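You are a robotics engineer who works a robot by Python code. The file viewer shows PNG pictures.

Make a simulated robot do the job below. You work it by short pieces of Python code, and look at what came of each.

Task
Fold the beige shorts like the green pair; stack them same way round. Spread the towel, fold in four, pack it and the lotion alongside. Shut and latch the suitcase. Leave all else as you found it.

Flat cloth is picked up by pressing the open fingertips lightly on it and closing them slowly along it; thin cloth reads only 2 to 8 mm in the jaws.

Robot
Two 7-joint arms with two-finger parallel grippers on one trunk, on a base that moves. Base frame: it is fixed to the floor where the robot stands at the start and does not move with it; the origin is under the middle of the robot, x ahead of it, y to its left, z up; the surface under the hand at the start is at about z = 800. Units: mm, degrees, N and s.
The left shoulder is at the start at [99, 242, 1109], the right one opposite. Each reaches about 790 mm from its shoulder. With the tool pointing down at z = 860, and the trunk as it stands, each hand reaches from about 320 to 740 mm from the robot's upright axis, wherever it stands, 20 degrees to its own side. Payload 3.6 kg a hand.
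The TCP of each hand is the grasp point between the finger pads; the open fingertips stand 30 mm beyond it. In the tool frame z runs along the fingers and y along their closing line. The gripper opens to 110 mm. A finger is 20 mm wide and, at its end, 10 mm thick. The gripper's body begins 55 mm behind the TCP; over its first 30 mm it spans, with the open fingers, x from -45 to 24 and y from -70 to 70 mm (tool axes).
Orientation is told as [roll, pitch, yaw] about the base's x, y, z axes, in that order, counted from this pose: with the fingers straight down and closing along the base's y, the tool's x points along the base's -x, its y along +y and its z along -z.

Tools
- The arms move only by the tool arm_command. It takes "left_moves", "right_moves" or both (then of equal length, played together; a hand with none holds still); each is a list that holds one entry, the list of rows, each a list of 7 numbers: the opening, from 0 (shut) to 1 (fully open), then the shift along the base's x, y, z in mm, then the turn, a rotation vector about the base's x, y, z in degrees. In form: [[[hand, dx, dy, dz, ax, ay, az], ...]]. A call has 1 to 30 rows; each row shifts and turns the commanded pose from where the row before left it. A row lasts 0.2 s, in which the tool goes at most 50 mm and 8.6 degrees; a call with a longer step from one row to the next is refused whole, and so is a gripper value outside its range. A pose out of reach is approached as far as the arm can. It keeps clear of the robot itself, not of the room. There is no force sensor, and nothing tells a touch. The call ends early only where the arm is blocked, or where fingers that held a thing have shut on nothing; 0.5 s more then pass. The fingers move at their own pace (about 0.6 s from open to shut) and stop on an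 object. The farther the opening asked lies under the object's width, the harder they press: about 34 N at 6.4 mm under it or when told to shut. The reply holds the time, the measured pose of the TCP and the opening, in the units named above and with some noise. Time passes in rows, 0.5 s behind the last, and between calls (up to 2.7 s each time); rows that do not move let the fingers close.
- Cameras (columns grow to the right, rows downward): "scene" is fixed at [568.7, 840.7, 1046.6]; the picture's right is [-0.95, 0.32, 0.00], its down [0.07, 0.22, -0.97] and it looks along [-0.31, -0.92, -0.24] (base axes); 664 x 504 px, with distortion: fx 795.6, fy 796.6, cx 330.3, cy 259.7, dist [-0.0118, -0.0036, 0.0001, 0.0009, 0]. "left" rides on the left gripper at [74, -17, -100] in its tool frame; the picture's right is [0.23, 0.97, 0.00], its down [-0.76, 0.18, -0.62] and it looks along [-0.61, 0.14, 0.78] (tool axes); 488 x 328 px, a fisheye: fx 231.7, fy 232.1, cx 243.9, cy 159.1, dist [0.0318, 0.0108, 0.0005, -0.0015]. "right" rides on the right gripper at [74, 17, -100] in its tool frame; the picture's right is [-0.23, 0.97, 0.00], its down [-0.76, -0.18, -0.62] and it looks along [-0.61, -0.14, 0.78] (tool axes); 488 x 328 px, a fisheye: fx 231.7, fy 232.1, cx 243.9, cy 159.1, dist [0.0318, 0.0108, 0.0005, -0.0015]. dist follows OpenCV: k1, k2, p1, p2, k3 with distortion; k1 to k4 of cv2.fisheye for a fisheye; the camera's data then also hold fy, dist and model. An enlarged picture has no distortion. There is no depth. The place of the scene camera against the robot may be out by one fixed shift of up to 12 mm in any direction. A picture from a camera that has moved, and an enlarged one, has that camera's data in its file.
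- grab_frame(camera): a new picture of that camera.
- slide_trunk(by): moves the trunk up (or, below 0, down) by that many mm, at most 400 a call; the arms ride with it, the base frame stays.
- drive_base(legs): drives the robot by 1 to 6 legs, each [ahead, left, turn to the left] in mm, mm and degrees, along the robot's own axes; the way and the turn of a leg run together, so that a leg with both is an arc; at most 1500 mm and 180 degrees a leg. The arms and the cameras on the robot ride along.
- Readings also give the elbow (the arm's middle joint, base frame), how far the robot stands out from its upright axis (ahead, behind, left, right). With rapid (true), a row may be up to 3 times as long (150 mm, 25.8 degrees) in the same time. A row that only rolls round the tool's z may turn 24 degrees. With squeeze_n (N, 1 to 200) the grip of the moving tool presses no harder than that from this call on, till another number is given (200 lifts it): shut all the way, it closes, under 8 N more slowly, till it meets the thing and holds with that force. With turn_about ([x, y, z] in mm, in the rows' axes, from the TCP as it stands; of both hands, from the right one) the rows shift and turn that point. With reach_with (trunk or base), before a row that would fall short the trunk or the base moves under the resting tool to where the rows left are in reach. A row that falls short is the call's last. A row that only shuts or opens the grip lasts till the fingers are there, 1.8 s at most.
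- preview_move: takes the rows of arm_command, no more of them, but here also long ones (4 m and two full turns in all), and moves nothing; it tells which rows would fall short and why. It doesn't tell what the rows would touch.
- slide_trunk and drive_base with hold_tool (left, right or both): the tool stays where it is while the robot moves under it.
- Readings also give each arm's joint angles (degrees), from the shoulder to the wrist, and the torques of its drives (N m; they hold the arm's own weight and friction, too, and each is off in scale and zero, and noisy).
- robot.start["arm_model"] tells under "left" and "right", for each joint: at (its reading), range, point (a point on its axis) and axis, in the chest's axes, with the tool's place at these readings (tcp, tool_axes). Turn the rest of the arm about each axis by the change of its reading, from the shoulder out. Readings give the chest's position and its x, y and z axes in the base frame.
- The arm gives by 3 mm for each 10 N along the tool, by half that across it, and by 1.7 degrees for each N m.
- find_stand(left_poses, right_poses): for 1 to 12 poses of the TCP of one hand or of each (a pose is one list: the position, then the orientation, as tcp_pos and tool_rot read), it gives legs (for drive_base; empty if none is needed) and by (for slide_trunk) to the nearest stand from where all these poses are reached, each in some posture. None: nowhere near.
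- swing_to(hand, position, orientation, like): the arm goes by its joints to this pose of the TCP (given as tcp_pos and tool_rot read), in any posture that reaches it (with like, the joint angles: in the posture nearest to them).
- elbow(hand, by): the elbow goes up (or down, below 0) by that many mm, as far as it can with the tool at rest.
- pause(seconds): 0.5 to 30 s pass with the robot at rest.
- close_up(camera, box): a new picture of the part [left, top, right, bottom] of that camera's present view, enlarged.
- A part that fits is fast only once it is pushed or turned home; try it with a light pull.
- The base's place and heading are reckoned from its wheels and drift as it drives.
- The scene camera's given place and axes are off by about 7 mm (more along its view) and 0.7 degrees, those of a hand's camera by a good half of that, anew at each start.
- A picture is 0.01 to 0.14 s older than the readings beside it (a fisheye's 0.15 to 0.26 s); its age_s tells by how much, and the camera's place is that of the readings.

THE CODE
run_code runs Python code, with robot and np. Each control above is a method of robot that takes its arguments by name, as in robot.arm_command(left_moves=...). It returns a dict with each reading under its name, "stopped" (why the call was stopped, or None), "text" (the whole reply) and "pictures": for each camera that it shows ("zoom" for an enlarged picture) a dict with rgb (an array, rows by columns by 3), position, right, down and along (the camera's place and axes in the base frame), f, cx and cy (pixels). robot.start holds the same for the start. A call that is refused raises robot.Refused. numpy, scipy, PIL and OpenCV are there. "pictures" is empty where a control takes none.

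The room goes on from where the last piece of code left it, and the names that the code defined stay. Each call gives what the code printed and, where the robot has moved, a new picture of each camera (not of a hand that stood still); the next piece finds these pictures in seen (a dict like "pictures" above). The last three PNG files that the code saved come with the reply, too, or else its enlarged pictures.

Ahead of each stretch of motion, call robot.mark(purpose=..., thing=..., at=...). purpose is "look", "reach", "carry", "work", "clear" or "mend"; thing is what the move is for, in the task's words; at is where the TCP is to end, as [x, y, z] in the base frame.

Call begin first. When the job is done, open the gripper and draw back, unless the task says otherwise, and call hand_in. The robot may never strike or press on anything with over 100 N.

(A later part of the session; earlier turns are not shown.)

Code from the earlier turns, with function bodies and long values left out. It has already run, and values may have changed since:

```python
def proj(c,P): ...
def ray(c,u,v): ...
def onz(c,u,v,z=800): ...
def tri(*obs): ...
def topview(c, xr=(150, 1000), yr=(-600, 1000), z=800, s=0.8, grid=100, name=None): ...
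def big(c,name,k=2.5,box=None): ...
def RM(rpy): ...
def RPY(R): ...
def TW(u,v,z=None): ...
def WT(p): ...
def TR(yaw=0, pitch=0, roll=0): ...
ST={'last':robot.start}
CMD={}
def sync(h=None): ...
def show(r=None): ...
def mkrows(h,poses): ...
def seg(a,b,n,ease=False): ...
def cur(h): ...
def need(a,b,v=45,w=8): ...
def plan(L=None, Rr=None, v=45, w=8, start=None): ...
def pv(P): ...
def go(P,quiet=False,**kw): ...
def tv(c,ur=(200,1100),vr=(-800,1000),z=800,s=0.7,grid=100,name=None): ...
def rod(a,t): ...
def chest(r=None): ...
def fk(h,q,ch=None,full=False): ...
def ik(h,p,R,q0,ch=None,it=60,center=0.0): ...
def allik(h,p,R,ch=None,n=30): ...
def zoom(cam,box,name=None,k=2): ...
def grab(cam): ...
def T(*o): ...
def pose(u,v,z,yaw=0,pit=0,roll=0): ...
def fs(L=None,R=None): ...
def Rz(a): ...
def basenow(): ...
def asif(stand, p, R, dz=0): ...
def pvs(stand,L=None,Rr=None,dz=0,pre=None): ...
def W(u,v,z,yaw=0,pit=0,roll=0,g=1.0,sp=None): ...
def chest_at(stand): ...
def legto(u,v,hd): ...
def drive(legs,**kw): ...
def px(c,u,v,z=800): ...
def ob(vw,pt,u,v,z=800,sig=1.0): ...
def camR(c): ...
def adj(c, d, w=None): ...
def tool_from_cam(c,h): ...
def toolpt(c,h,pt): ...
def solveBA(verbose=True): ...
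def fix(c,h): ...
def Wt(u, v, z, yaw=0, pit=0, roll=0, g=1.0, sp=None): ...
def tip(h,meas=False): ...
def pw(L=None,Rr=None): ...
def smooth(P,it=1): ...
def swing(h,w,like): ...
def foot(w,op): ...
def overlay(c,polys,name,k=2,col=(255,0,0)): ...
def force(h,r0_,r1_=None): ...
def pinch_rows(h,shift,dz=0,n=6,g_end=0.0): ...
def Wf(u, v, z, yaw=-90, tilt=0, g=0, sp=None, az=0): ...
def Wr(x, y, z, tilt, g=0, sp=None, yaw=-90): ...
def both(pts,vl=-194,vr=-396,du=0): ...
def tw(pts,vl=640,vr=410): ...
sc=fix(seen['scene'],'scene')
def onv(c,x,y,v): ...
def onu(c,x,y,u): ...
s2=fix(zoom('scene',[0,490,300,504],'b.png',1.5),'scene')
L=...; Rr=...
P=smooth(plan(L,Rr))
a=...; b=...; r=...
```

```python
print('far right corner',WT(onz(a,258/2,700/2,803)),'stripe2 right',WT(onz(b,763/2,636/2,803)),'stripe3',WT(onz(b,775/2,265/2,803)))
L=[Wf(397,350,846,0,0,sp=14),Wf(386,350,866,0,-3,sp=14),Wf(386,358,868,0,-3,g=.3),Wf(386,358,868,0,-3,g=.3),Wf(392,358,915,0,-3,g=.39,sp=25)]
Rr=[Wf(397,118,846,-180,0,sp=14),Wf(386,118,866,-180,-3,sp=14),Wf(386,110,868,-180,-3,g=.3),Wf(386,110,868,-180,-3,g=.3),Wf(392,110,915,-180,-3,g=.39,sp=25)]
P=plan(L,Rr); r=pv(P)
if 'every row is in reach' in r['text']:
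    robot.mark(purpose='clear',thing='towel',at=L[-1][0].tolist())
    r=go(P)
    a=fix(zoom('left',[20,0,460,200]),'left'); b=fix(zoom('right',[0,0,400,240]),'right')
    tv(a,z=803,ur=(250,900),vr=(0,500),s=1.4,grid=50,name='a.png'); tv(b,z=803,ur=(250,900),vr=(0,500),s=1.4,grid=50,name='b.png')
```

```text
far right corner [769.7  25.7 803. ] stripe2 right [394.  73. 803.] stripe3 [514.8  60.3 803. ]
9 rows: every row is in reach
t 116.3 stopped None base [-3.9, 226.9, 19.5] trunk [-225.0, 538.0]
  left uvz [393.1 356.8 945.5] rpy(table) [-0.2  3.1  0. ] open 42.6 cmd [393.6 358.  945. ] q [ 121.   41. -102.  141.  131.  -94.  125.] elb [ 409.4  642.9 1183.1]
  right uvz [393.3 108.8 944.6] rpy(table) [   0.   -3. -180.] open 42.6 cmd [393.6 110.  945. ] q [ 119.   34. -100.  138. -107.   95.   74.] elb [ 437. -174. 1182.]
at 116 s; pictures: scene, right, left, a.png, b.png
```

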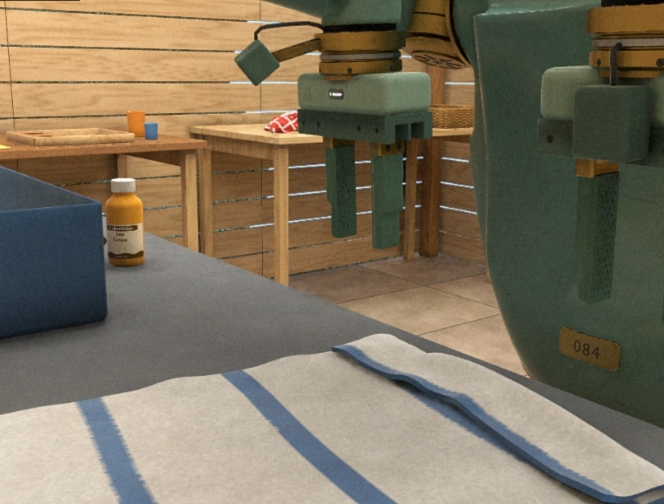

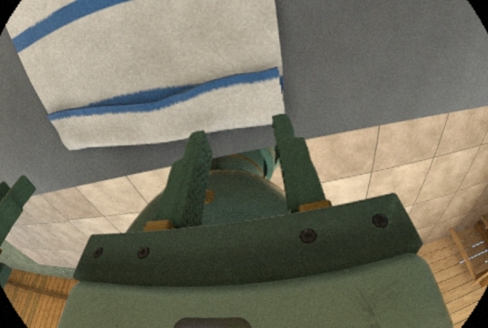

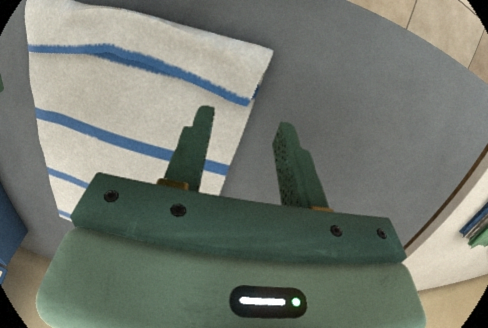

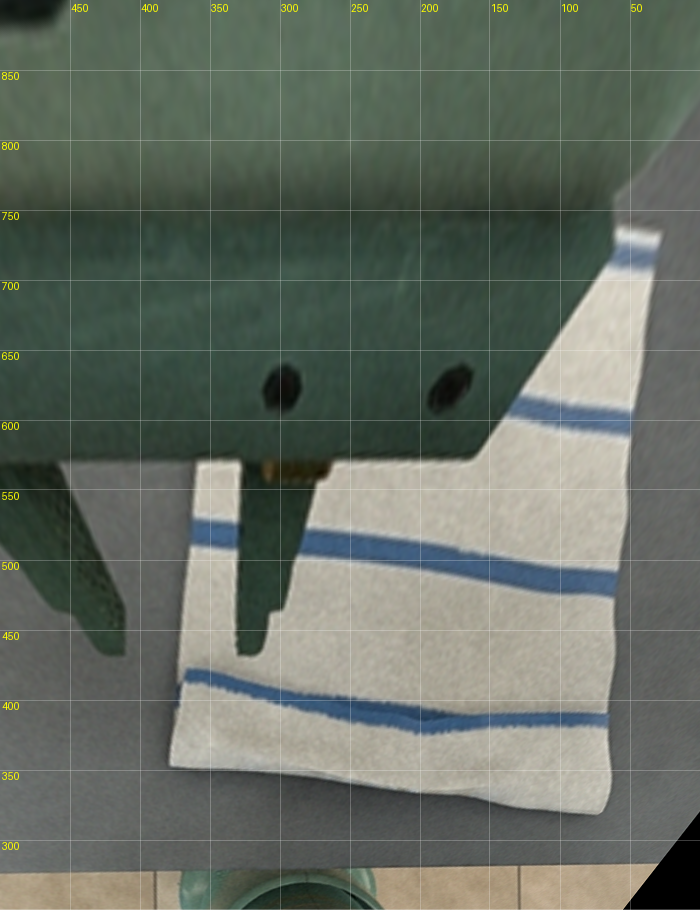

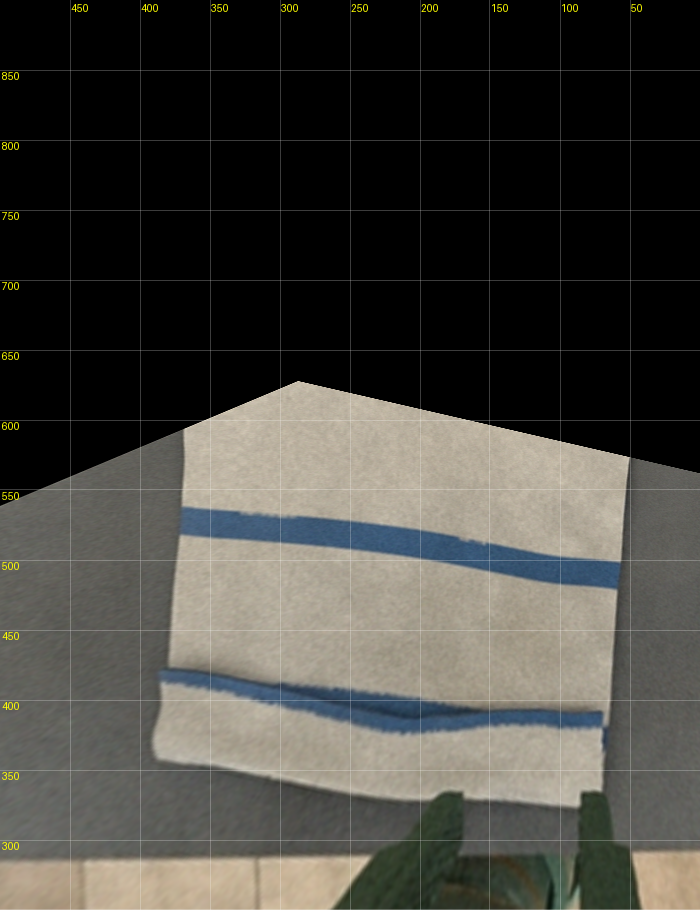

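```python
L=[Wf(388,260,880,-4,-8,g=.9),Wf(382,228,850,-6,-12,g=.9,sp=25)]
Rr=[Wf(650,170,920,-184,18,g=.9,az=-4),Wf(722,190,855,-186,22,g=.9,az=-6,sp=28)]
P=smooth(plan(L,Rr)); r=pv(P)
pw(L+[Wf(380,228,808,-6,-12,g=.9),Wf(345,230,808,-6,-20,g=.9)],Rr+[Wf(725,190,808,-186,22,az=-6,g=.9),Wf(835,182,808,-184,42,az=-4,g=.9)])
if 'every row is in reach' in r['text']:
    robot.mark(purpose='mend',thing='towel',at=Wf(725,190,808,-186,22,az=-6)[0].tolist())
    r=go(P)
    a=fix(zoom('left',[20,0,460,200]),'left'); b=fix(zoom('right',[0,30,488,240],'c.png'),'right')
    tv(a,z=812,ur=(250,600),vr=(0,500),s=2,grid=50,name='a.png'); tv(b,z=806,ur=(550,900),vr=(-50,450),s=2,grid=50,name='b.png')
```

```text
10 rows: every row is in reach
every row is in reach
t 119.4 stopped None base [-3.9, 226.9, 19.5] trunk [-225.0, 538.0]
  left uvz [388.6 227.  879. ] rpy(table) [-1.1 12.2 -6.1] open 98.7 cmd [388.2 228.  879.3] q [ 108.   14. -103.  120.  127.  -89.  123.] elb [ 477.6  504.3 1128.1]
  right uvz [709.7 189.4 882.2] rpy(table) [  -0.2   21.8 -186.1] open 98.7 cmd [710.8 191.2 882.8] q [ 108.    8. -108.   72. -124.   80.   52.] elb [ 483.6  -37.9 1128.9]
at 119 s; pictures: scene, right, left, c.png, a.png, b.png
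```

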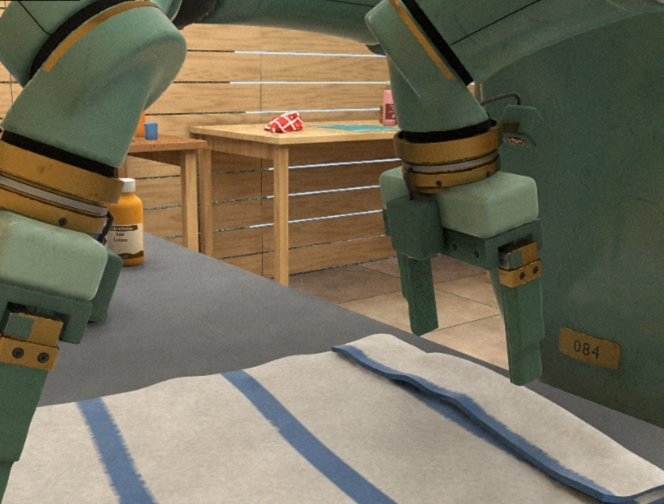

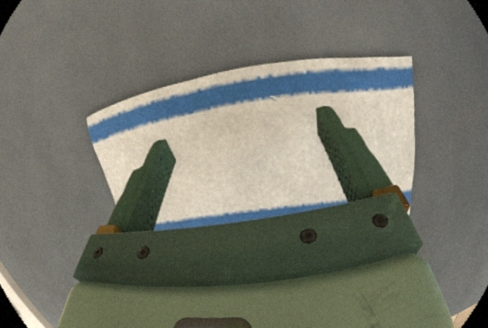

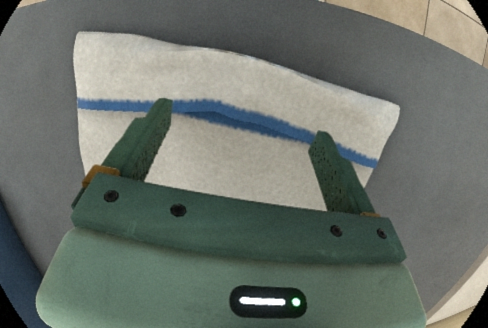

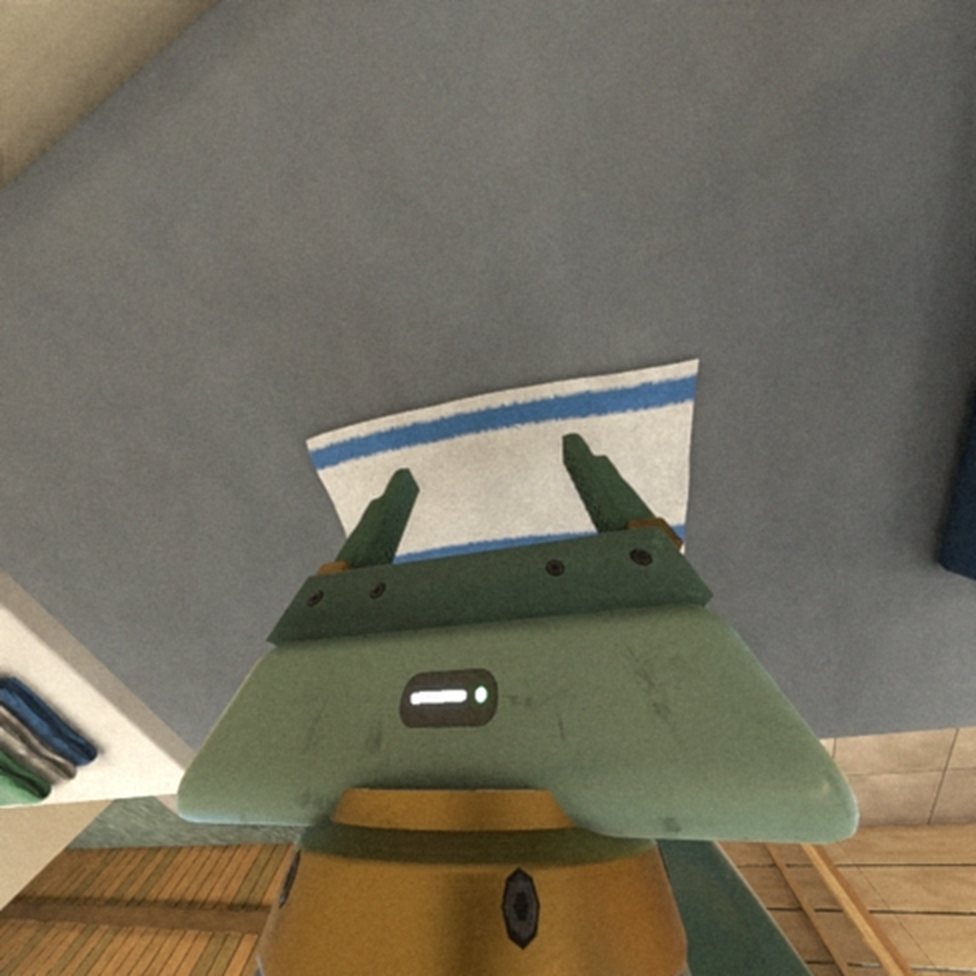

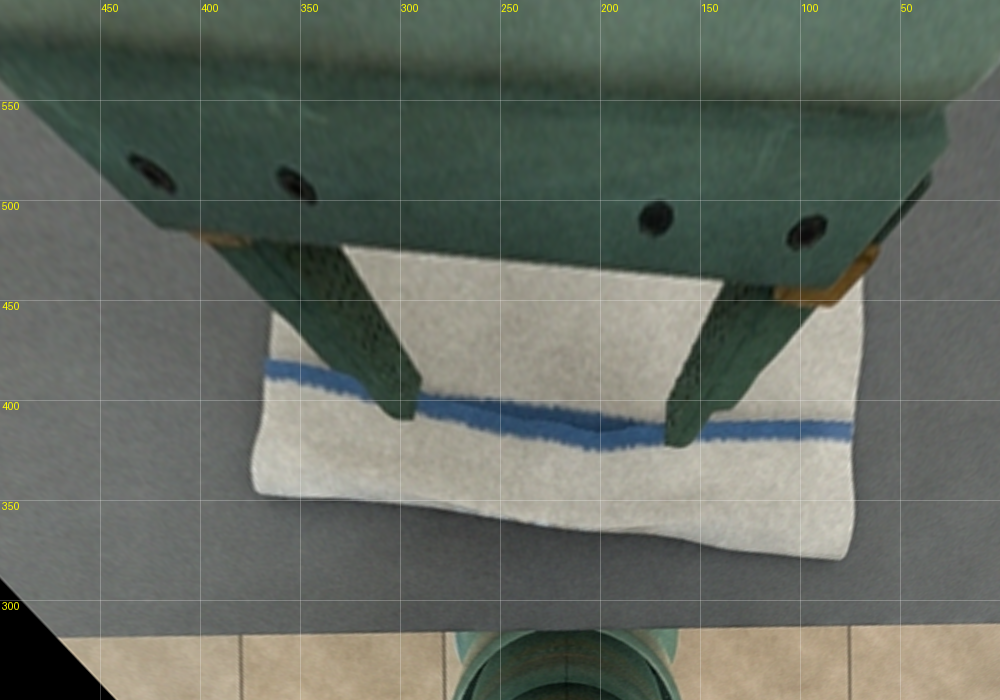

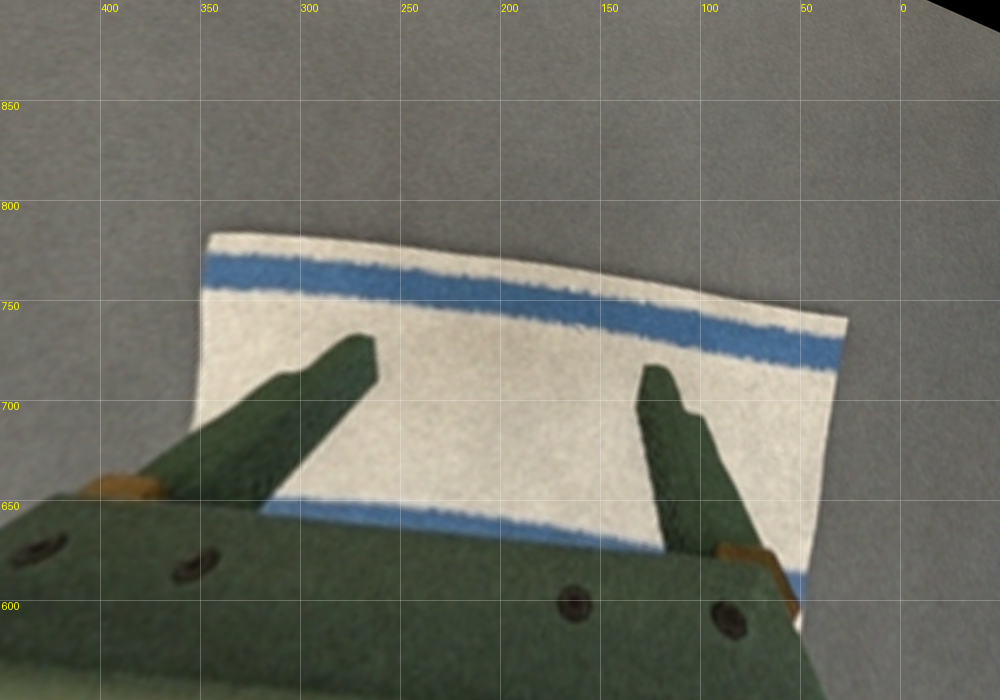

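```python
free=ST['last']
L=[Wf(373,226,818,-6,-12,g=.9,az=-6,sp=18),Wf(372,226,805.5,-6,-12,g=.9,az=-6,sp=6)]
Rr=[Wf(743,188,824,-187,38,g=.9,az=-7,sp=18),Wf(745,188,809,-187,40,g=.9,az=-7,sp=6)]
L2=[Wf(345,228,805.5,-3,-17,g=.9,az=-3,sp=12)]; R2=[Wf(845,190,809.5,-182,43,g=.9,az=-2,sp=12)]
pw(L+L2,Rr+R2)
r=go(plan(L,Rr))
for h in ('left','right'): print(h,'tip',tip(h,True),'cmd',tip(h),'F',force(h,free))
zoom('scene',[330,300,664,504],'a.png',1.5)
```

```text
every row is in reach
t 120.9 stopped None base [-3.9, 226.9, 19.5] trunk [-225.0, 538.0]
  left uvz [378.3 224.2 836.5] rpy(table) [ 0.1 12.1 -5.9] open 98.7 cmd [378.2 225.3 834.8] q [ 103.   11. -107.  119.  119.  -87.  125.] elb [ 479.5  492.  1101.2]
  right uvz [724.4 189.1 837. ] rpy(table) [  -0.3   40.2 -187.2] open 98.7 cmd [725.9 190.4 832. ] q [ 104.    6. -117.   77. -147.   73.   78.] elb [ 484.2  -30.7 1103.9]
left tip [372.  224.9 807.2] cmd [372.  226.  805.5] F (array([ 2.1, -1.4,  2.4]), [-0.56, -0.76, -1.59, 1.07, -0.13, 0.08, 0.06])
right tip [743.6 186.8 814.1] cmd [745. 188. 809.] F (array([-5.5, -4.2, 16.5]), [-7.91, -1.64, -3.18, 0.96, 0.72, 0.03, 0.08])
at 121 s; pictures: scene, right, left, a.png
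```

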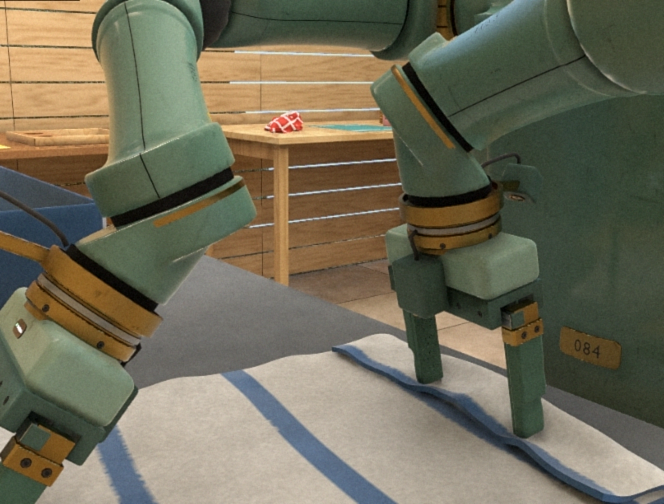

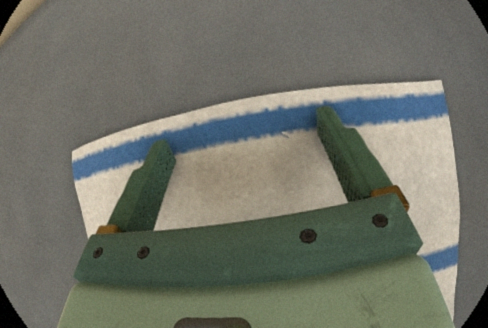

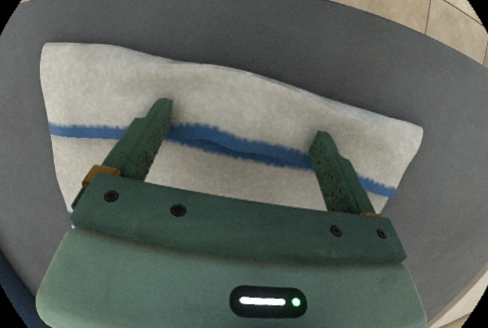

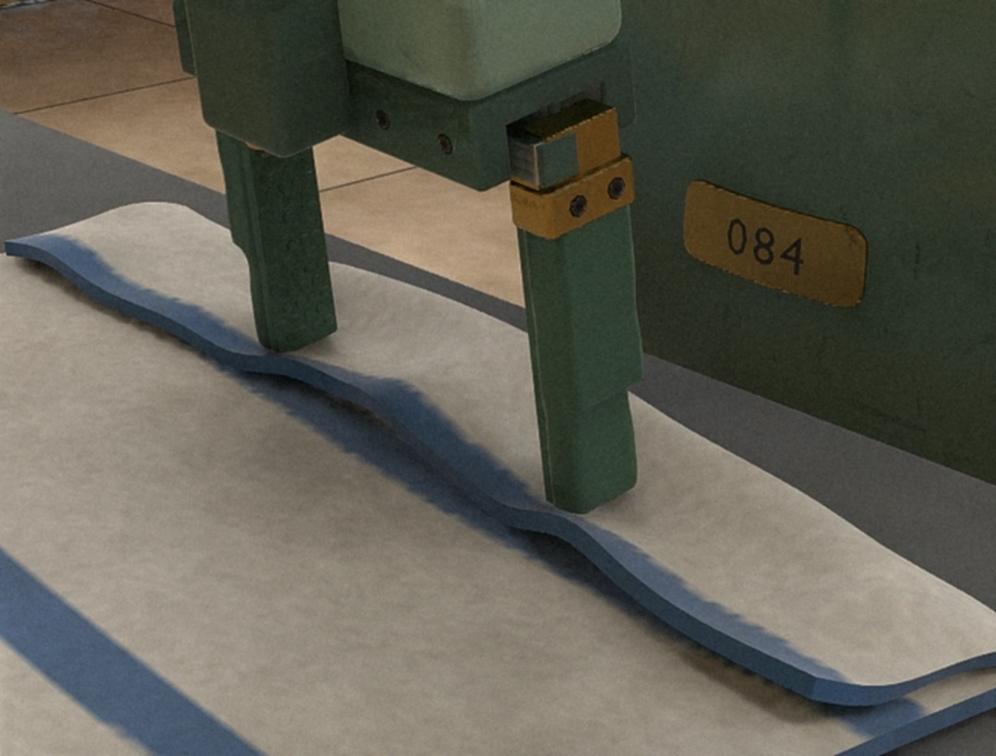

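```python
L2=[Wf(347,228,807,-3,-17,g=.9,az=-3,sp=12)]; R2=[Wf(845,190,810.5,-182,43,g=.9,az=-2,sp=12)]
robot.mark(purpose='work',thing='towel',at=R2[0][0].tolist())
r=go(plan(L2,R2))
for h in ('left','right'): print(h,'tip',tip(h,True),'cmd',tip(h),'F',force(h,free))
zoom('scene',[300,280,664,504],'a.png',1.5)
```

```text
t 123.2 stopped None base [-3.9, 226.9, 19.5] trunk [-225.0, 538.0]
  left uvz [355.4 226.4 836.1] rpy(table) [ 0.1 16.9 -3.1] open 98.7 cmd [355.8 227.5 835.7] q [ 102.   12. -106.  121.  122.  -86.  127.] elb [ 479.2  494.3 1091. ]
  right uvz [822.5 190.2 836.7] rpy(table) [  -0.3   43.2 -182.1] open 98.7 cmd [824.6 190.7 832.4] q [  96.   -3. -111.   42. -136.   55.   55.] elb [ 477.3   20.4 1061.1]
left tip [346.7 226.9 807.4] cmd [347. 228. 807.] F (array([ 2.1, -1.3, -1.5]), [-0.35, -0.23, -0.11, 1.31, 0.0, 0.11, 0.07])
right tip [843.  189.6 814.8] cmd [845.  190.  810.5] F (array([-5.9, -1.6, 10.8]), [-4.91, -0.6, -4.25, 0.32, 0.19, 0.3, 0.0])
at 124 s; pictures: scene, right, left, a.png
```

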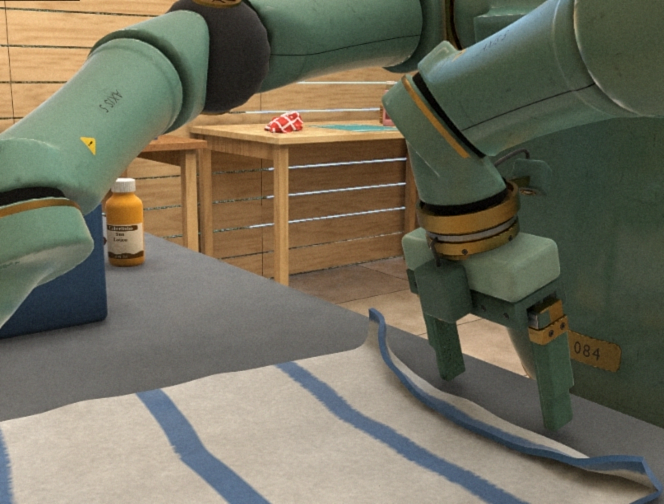

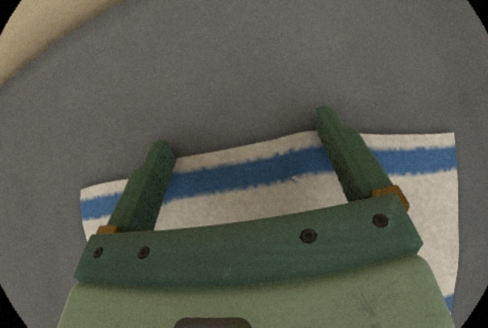

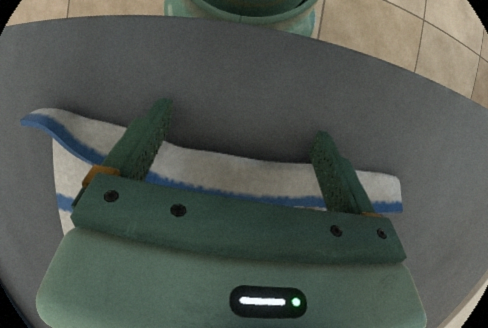

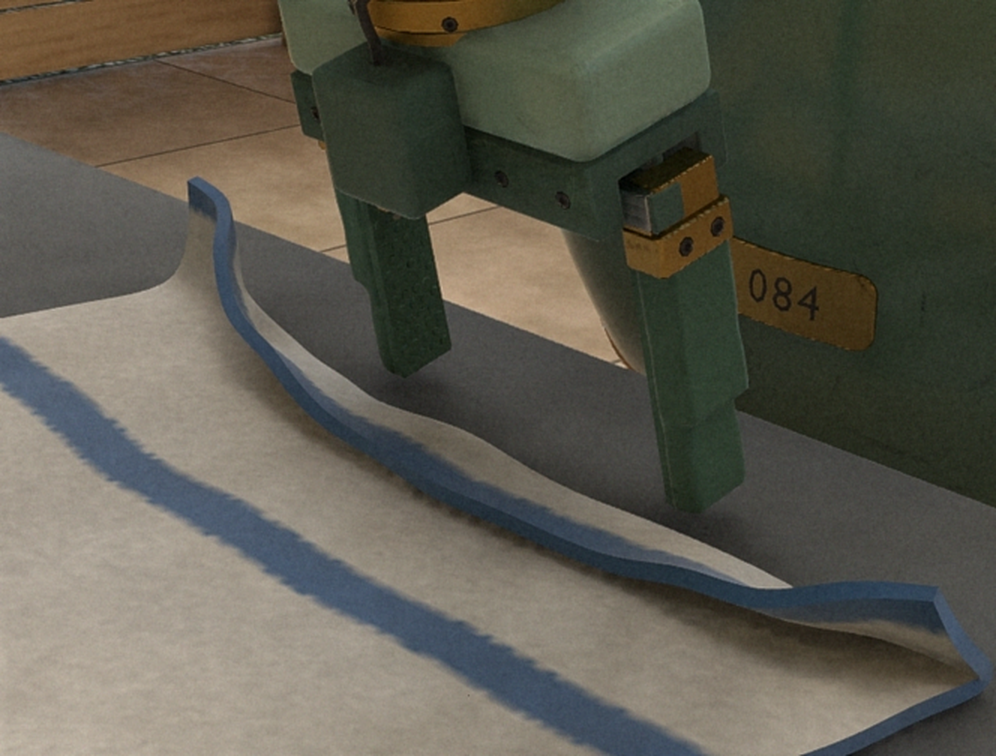

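```python
zoom('scene',[300,280,664,504],'a.png',1.5)
a=fix(zoom('left',[10,60,420,230]),'left'); b=fix(zoom('right',[60,80,480,240]),'right')
tv(a,z=812,ur=(300,550),vr=(0,450),s=2.2,grid=50,name='b.png'); tv(b,z=806,ur=(700,900),vr=(-50,400),s=2.2,grid=50,name='c.png')
```

```text
at 124 s; pictures: a.png, b.png, c.png
```

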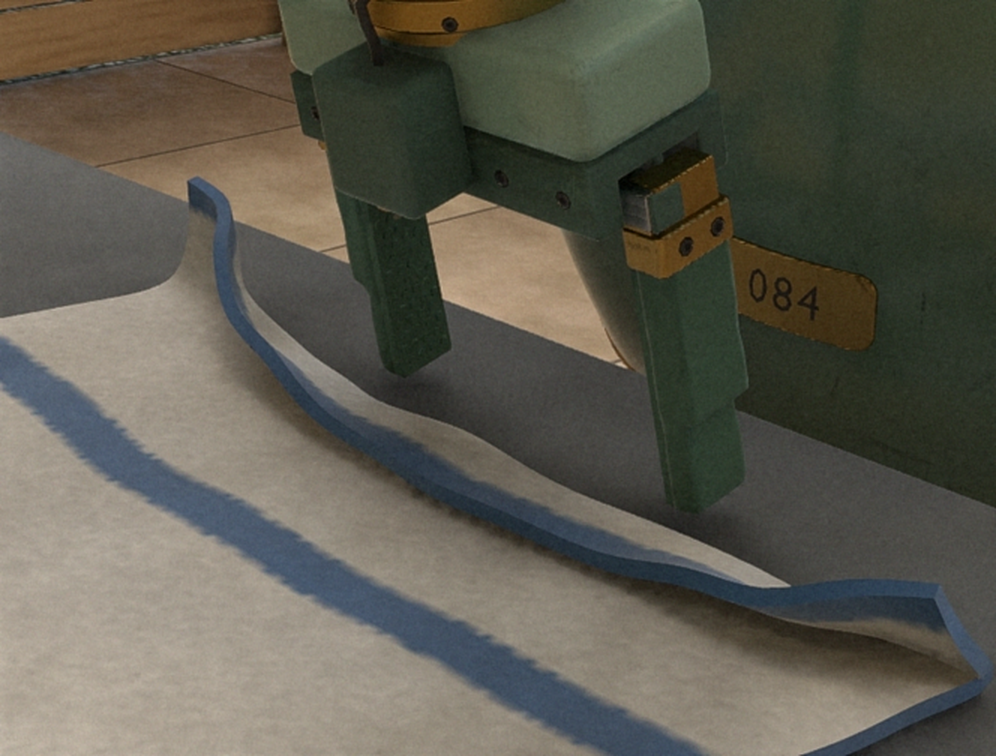

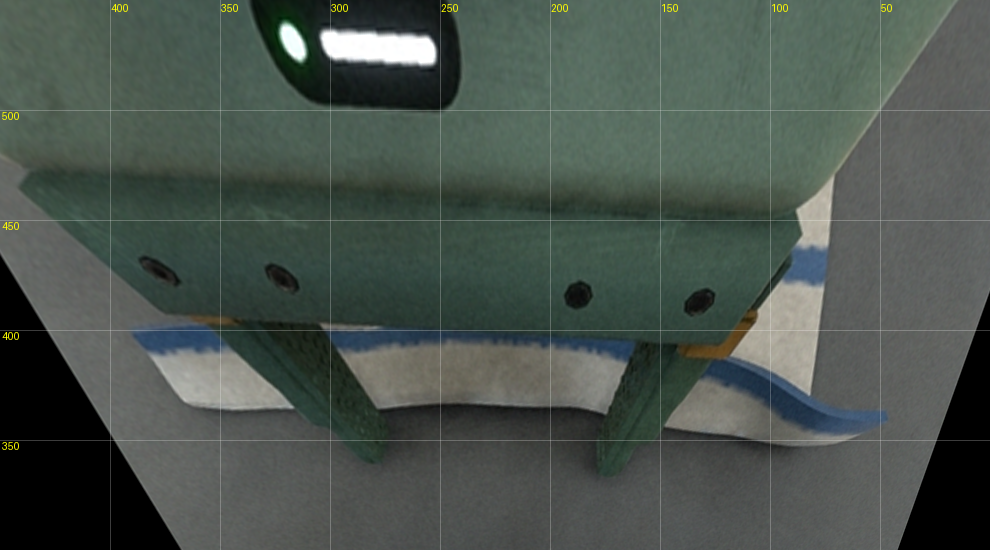

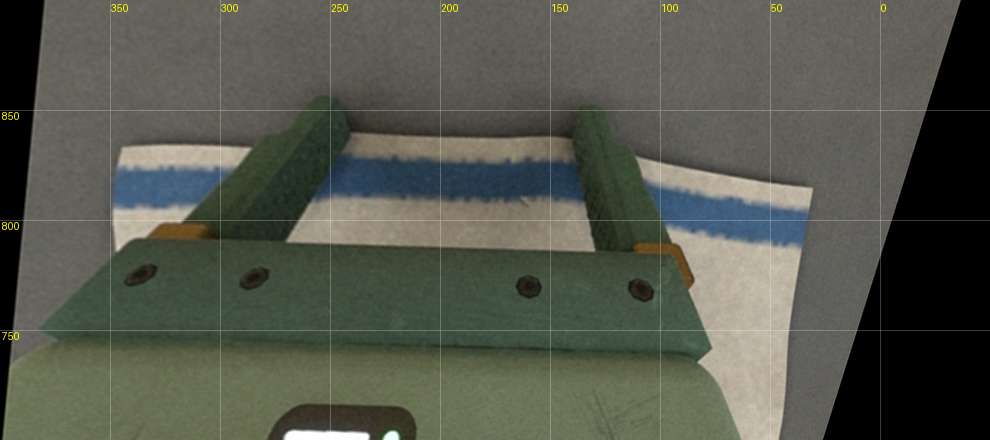

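```python
L=[Wf(345,228,842,-3,-17,g=.9,az=-3,sp=35),Wf(420,226,846,-3,-17,g=1,az=-3,sp=38),Wf(428,226,807.5,-3,-20,g=1,az=-3,sp=20),Wf(365,228,808,-3,-22,g=1,az=-3,sp=16),Wf(318,230,808.5,-3,-26,g=1,az=-3,sp=16),Wf(315,235,850,-3,-26,g=1,az=-3,sp=22)]
P=plan(L,None); r=pv(P)
if 'every row is in reach' in r['text']:
    robot.mark(purpose='work',thing='towel',at=L[-2][0].tolist())
    r=go(P)
    zoom('scene',[300,280,664,504],'a.png',1.5)
    a=fix(zoom('left',[10,60,420,230]),'left'); tv(a,z=805,ur=(250,550),vr=(0,450),s=2.2,grid=50,name='b.png')
```

```text
16 rows: left hand would fall short: row 1, 2, 15, 16 (row 1: the arm would meet the robot's body; short by 4.0 mm and 0.0 degrees; the last pose is in reach with the trunk moved by 50.0 mm; with reach_with the robot looks for a place from which the rows are in reach)
at 124 s; pictures: scene
```

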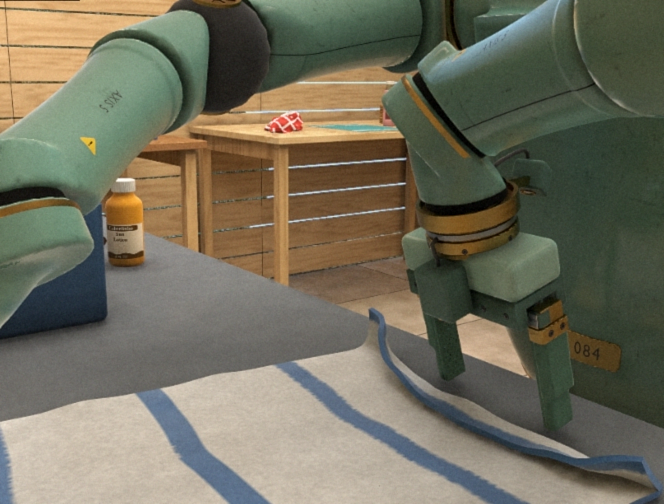

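```python
L=[Wf(349,228,838,-3,-22,g=.9,az=-3,sp=35),Wf(420,226,844,-3,-22,g=1,az=-3,sp=38),Wf(428,226,808,-3,-23,g=1,az=-3,sp=20),Wf(368,228,808.5,-3,-27,g=1,az=-3,sp=16),Wf(326,230,809,-3,-32,g=1,az=-3,sp=16),Wf(338,240,850,-3,-32,g=1,az=-3,sp=22)]
P=plan(L,None); r=pv(P)
if 'every row is in reach' in r['text']:
    robot.mark(purpose='work',thing='towel',at=L[-2][0].tolist())
    r=go(P)
    zoom('scene',[300,280,664,504],'a.png',1.5)
    a=fix(zoom('left',[10,60,420,230]),'left'); tv(a,z=805,ur=(250,550),vr=(0,450),s=2.2,grid=50,name='b.png')
```

```text
14 rows: every row is in reach
t 127.5 stopped None base [-3.9, 226.9, 19.5] trunk [-225.0, 538.0]
  left uvz [354.4 237.8 874.5] rpy(table) [ 0.2 32.1 -3. ] open 109.5 cmd [353.9 239.2 875.4] q [ 102.   15. -103.  115.  144.  -92.  117.] elb [ 476.8  514.3 1096. ]
  right uvz [822.8 190.2 836.6] rpy(table) [  -0.3   43.4 -182.1] open 98.7 cmd [824.6 190.7 832.4] q [  96.   -3. -111.   42. -136.   55.   55.] elb [ 477.3   20.4 1061.1]
at 128 s; pictures: scene, left, a.png, b.png
```

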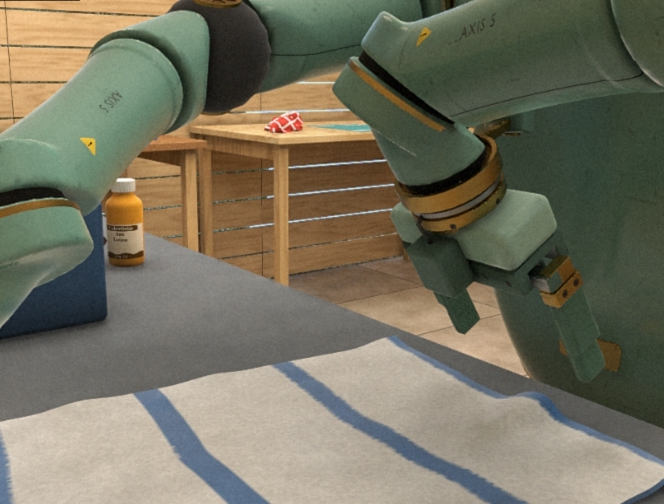

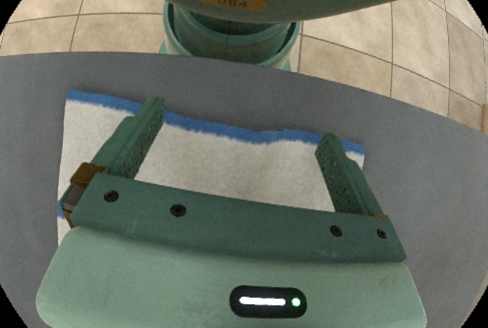

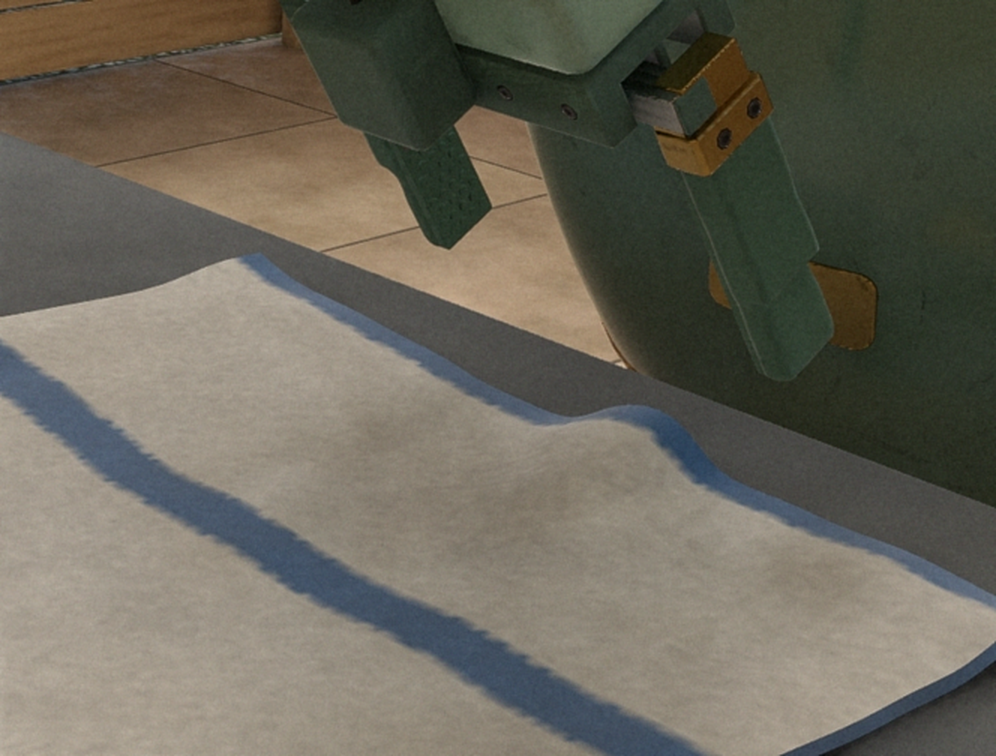

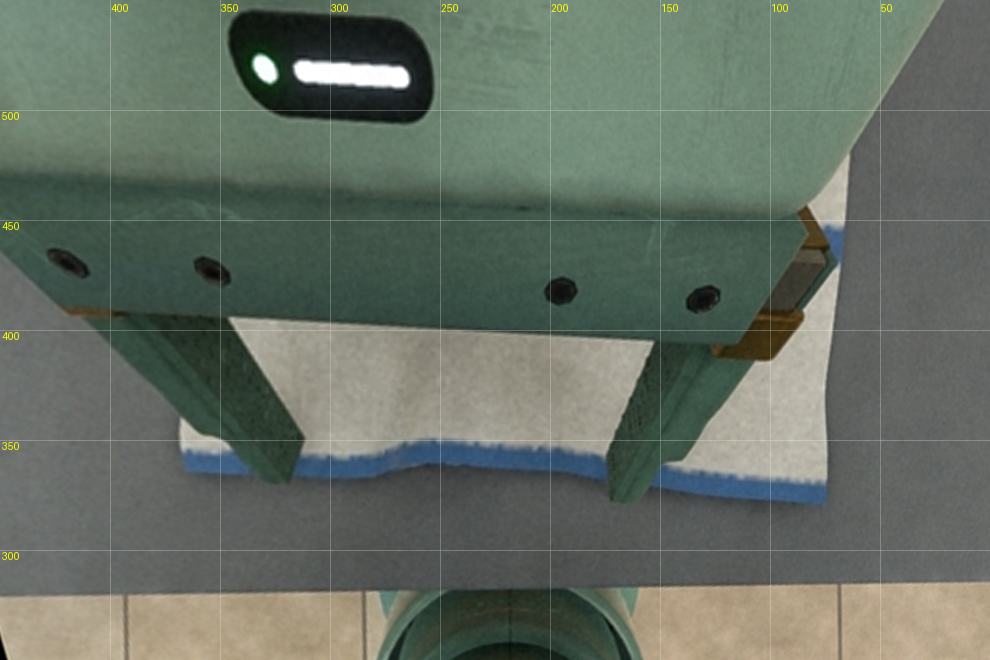

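```python
L=[Wf(352,250,868,-10,-28,g=1,az=-3,sp=30),Wf(520,335,905,-70,-5,g=.6),Wf(576,343,850,-94,0,g=.52,sp=25)]
Rr=[Wf(835,186,850,-178,42,g=.9,az=-2,sp=25),Wf(630,90,905,-118,10,g=.6),Wf(562,72,850,-94,0,g=.52,sp=25)]
P=smooth(plan(L,Rr)); r=pv(P)
if 'every row is in reach' in r['text']:
    robot.mark(purpose='reach',thing='towel',at=Wf(576,343,802)[0].tolist())
    r=go(P)
    a=fix(zoom('left',[0,20,488,240]),'left'); b=fix(zoom('right',[0,0,488,240]),'right')
    tv(a,z=803,ur=(280,880),vr=(150,450),s=1.6,grid=50,name='a.png'); tv(b,z=807,ur=(280,880),vr=(-50,250),s=1.6,grid=50,name='b.png')
```

```text
15 rows: every row is in reach
t 131.9 stopped None base [-3.9, 226.9, 19.5] trunk [-225.0, 538.0]
  left uvz [575.7 341.2 879.5] rpy(table) [  0.2   0.1 -94.3] open 56.4 cmd [576. 343. 880.] q [  85.   31.  -74.  102.  119. -124.   16.] elb [ 438.7  593.1 1029.1]
  right uvz [561.3  71.4 879.7] rpy(table) [ -0.1  -0.1 -94.1] open 56.4 cmd [562.  72. 880.] q [ 122.   31. -122.  107. -101.   77.  -38.] elb [ 441.4 -165.  1187.1]
at 132 s; pictures: scene, right, left, a.png, b.png
```

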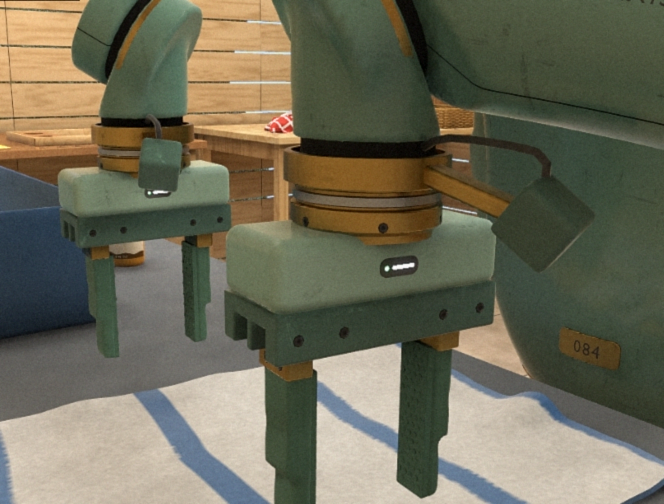

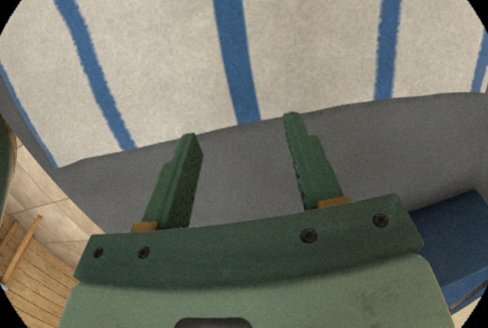

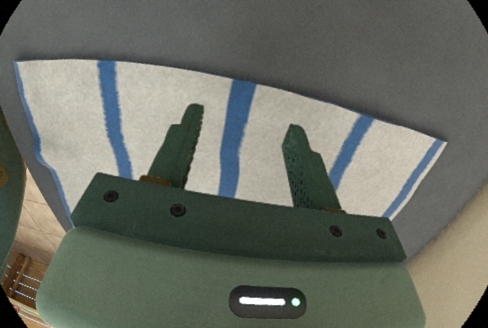

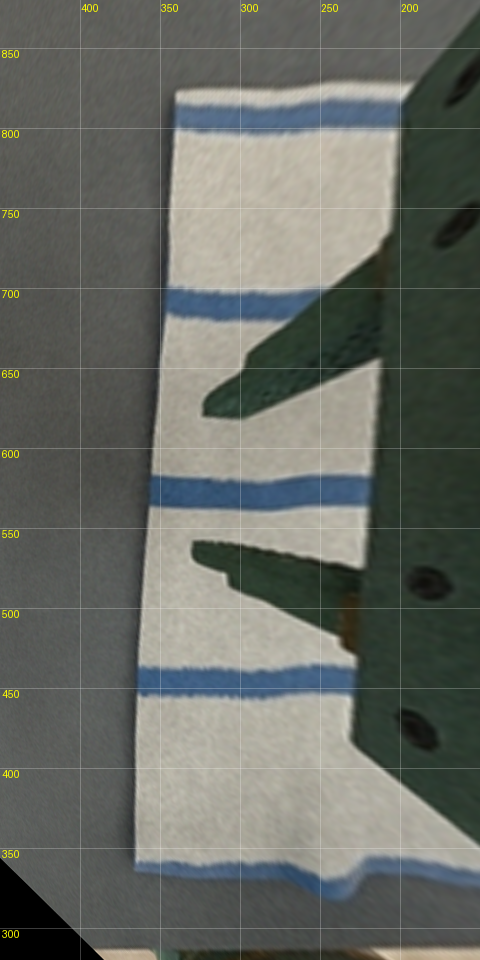

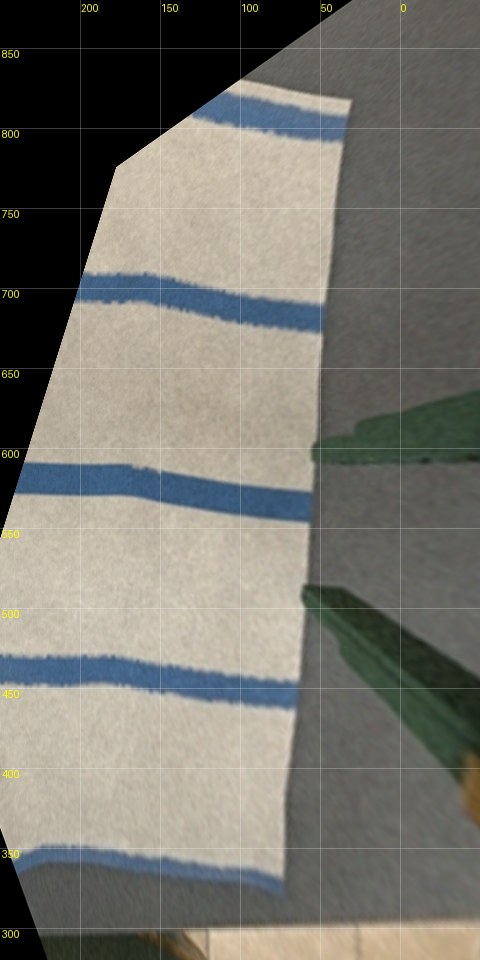

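```python
free=ST['last']
L=[Wf(572,339,812,-93,g=.52,sp=18),Wf(572,339,798,-93,g=.52,sp=7)]
Rr=[Wf(564,76,816,-95,g=.52,sp=18),Wf(564,76,803,-95,g=.52,sp=7)]
r=go(plan(L,Rr),quiet=True)
for h in ('left','right'): print(h,'tip',tip(h,True),'cmd',tip(h),'F',force(h,free))
robot.mark(purpose='work',thing='towel',at=CMD['right']['p'].tolist())
r=go({'left':pinch_rows('left',0,0,6),'right':pinch_rows('right',0,0,6)})
zoom('left',[150,40,340,190],'a.png'); zoom('right',[150,40,340,190],'b.png');
```

```text
left tip [572.  336.5 802.6] cmd [572. 339. 798.] F (array([-1. ,  2. ,  9.1]), [-3.1, -0.58, -2.67, -0.72, -0.04, 0.14, -0.03])
right tip [563.1  75.2 807.5] cmd [564.  76. 803.] F (array([ 1.7, -2.1,  9. ]), [-3.99, -1.01, -2.08, 1.42, 0.3, -0.24, 0.04])
t 140.0 stopped None base [-3.9, 226.9, 19.5] trunk [-225.0, 538.0]
  left uvz [572.4 336.3 832.7] rpy(table) [  0.5   0.2 -93.1] open 7.8 cmd [572. 339. 828.] q [  79.   30.  -74.  100.  110. -119.   14.] elb [431.3 587.4 999. ]
  right uvz [562.   75.4 837.4] rpy(table) [  0.2   0.  -95.1] open 5.4 cmd [564.  76. 833.] q [ 116.   29. -123.  105. -105.   73.  -34.] elb [ 451.8 -156.1 1160.1]
at 140 s; pictures: scene, right, left, a.png, b.png
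```

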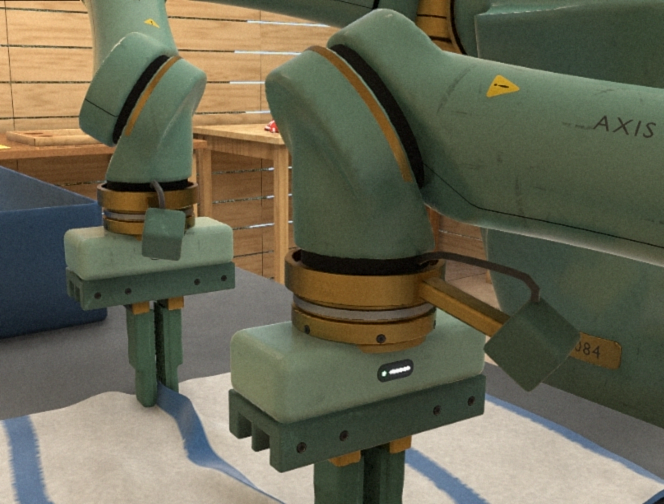

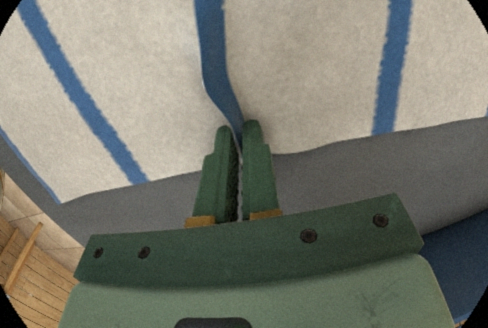

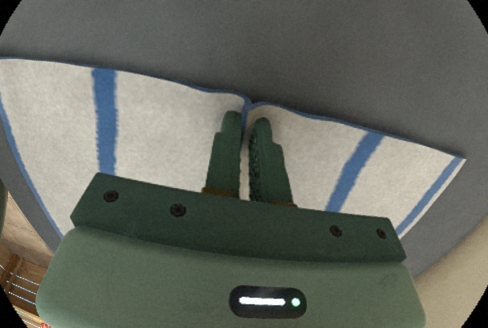

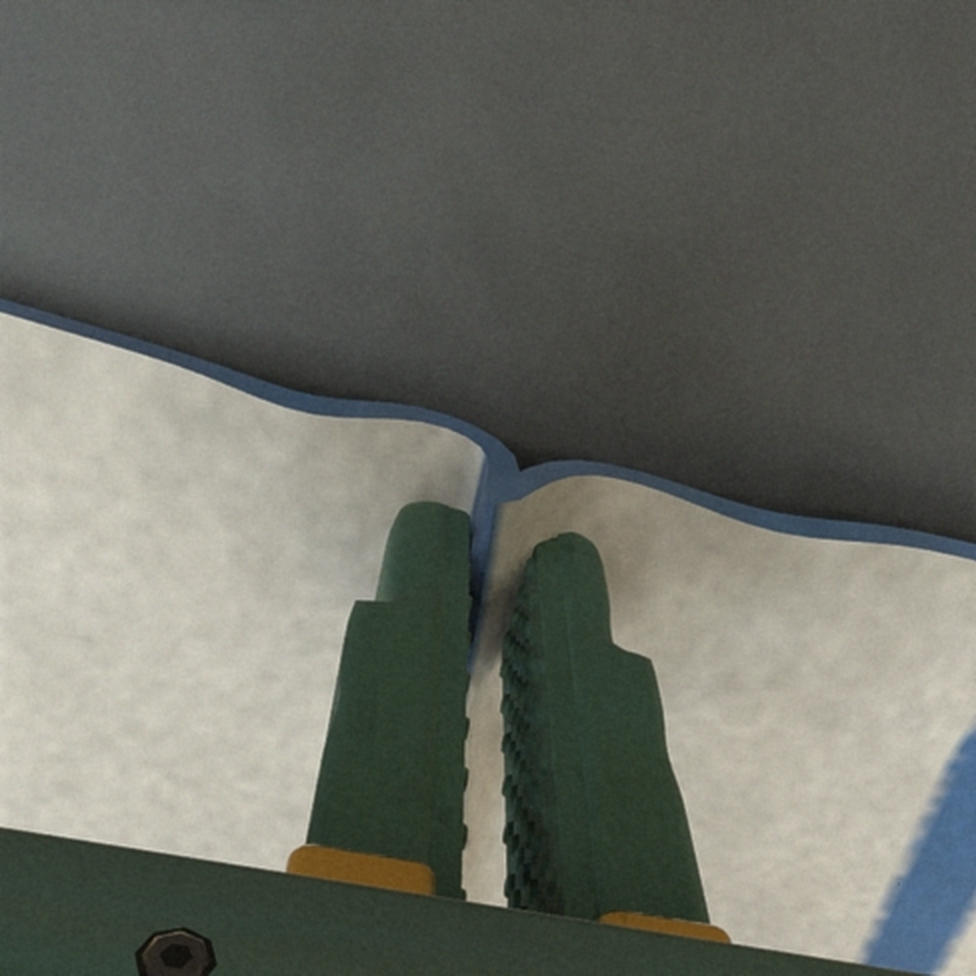

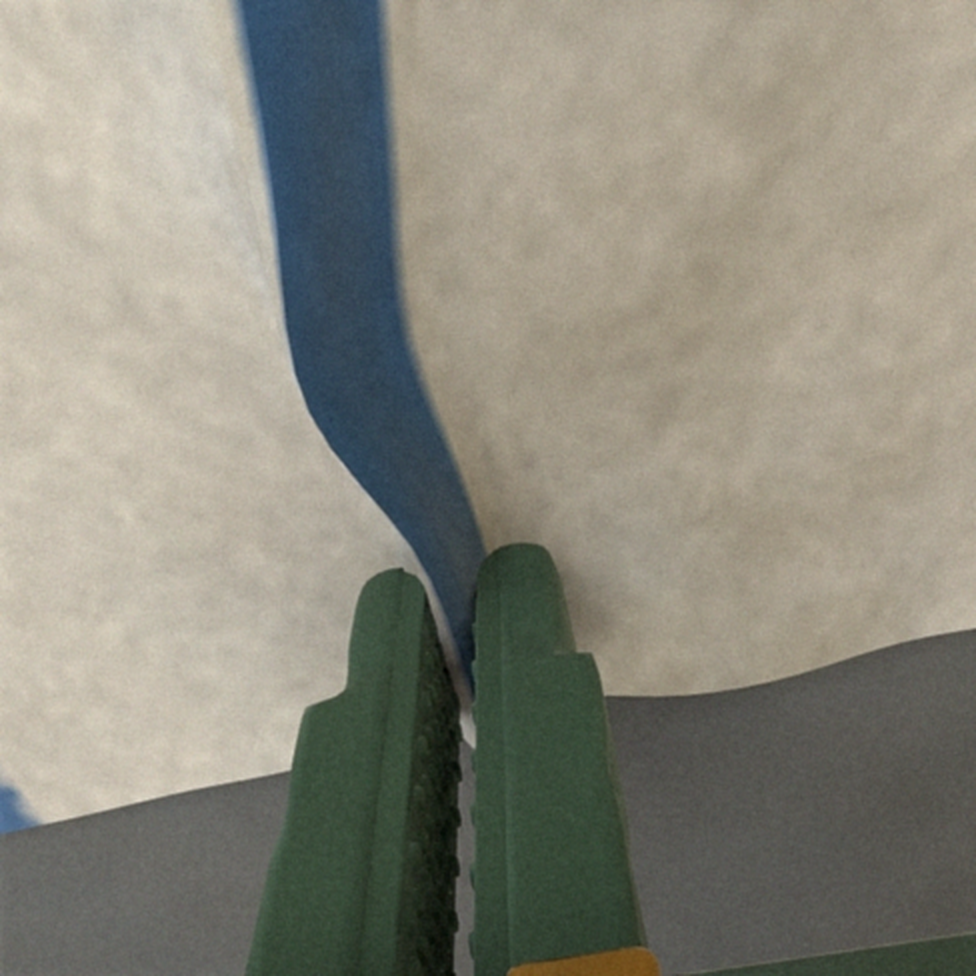

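```python
def tf(pts,vl=338,vr=77): return ([Wf(p[0],vl,p[1],-90,p[2],sp=p[3]) for p in pts],[Wf(p[0],vr,p[1],-90,p[2],sp=p[3]) for p in pts])
L,Rr=tf([(530,950,4,30),(470,1058,8,26)])
L=[Wf(572,338,830,-93,sp=14)]+L; Rr=[Wf(564,76,834,-95,sp=14)]+Rr
L2,R2=tf([(485,1022,6,16),(545,1003,4,20),(630,915,2,24),(700,840,4,22),(708,822,4,12)])
pw(L+L2,Rr+R2)
P=smooth(plan(L,Rr)); r=pv(P)
if 'every row is in reach' in r['text']:
    robot.mark(purpose='work',thing='towel',at=R2[-1][0].tolist())
    r=go(P)
```

```text
every row is in reach
13 rows: every row is in reach
t 143.1 stopped None base [-3.9, 226.9, 19.5] trunk [-225.0, 538.0]
  left uvz [ 465.7  336.4 1087.9] rpy(table) [  8.   -0.1 -90.2] open 4.2 cmd [ 465.8  338.  1087.7] q [ 123.   36.  -76.  123.  154. -127.   44.] elb [ 419.7  617.  1206. ]
  right uvz [ 464.8   76.4 1088.1] rpy(table) [  7.6   0.  -90.3] open 4.5 cmd [ 465.8   77.  1087.7] q [ 151.   39. -108.  124.  -88.   97.  -41.] elb [ 352.2 -198.6 1298. ]
at 143 s; pictures: scene, right, left
```

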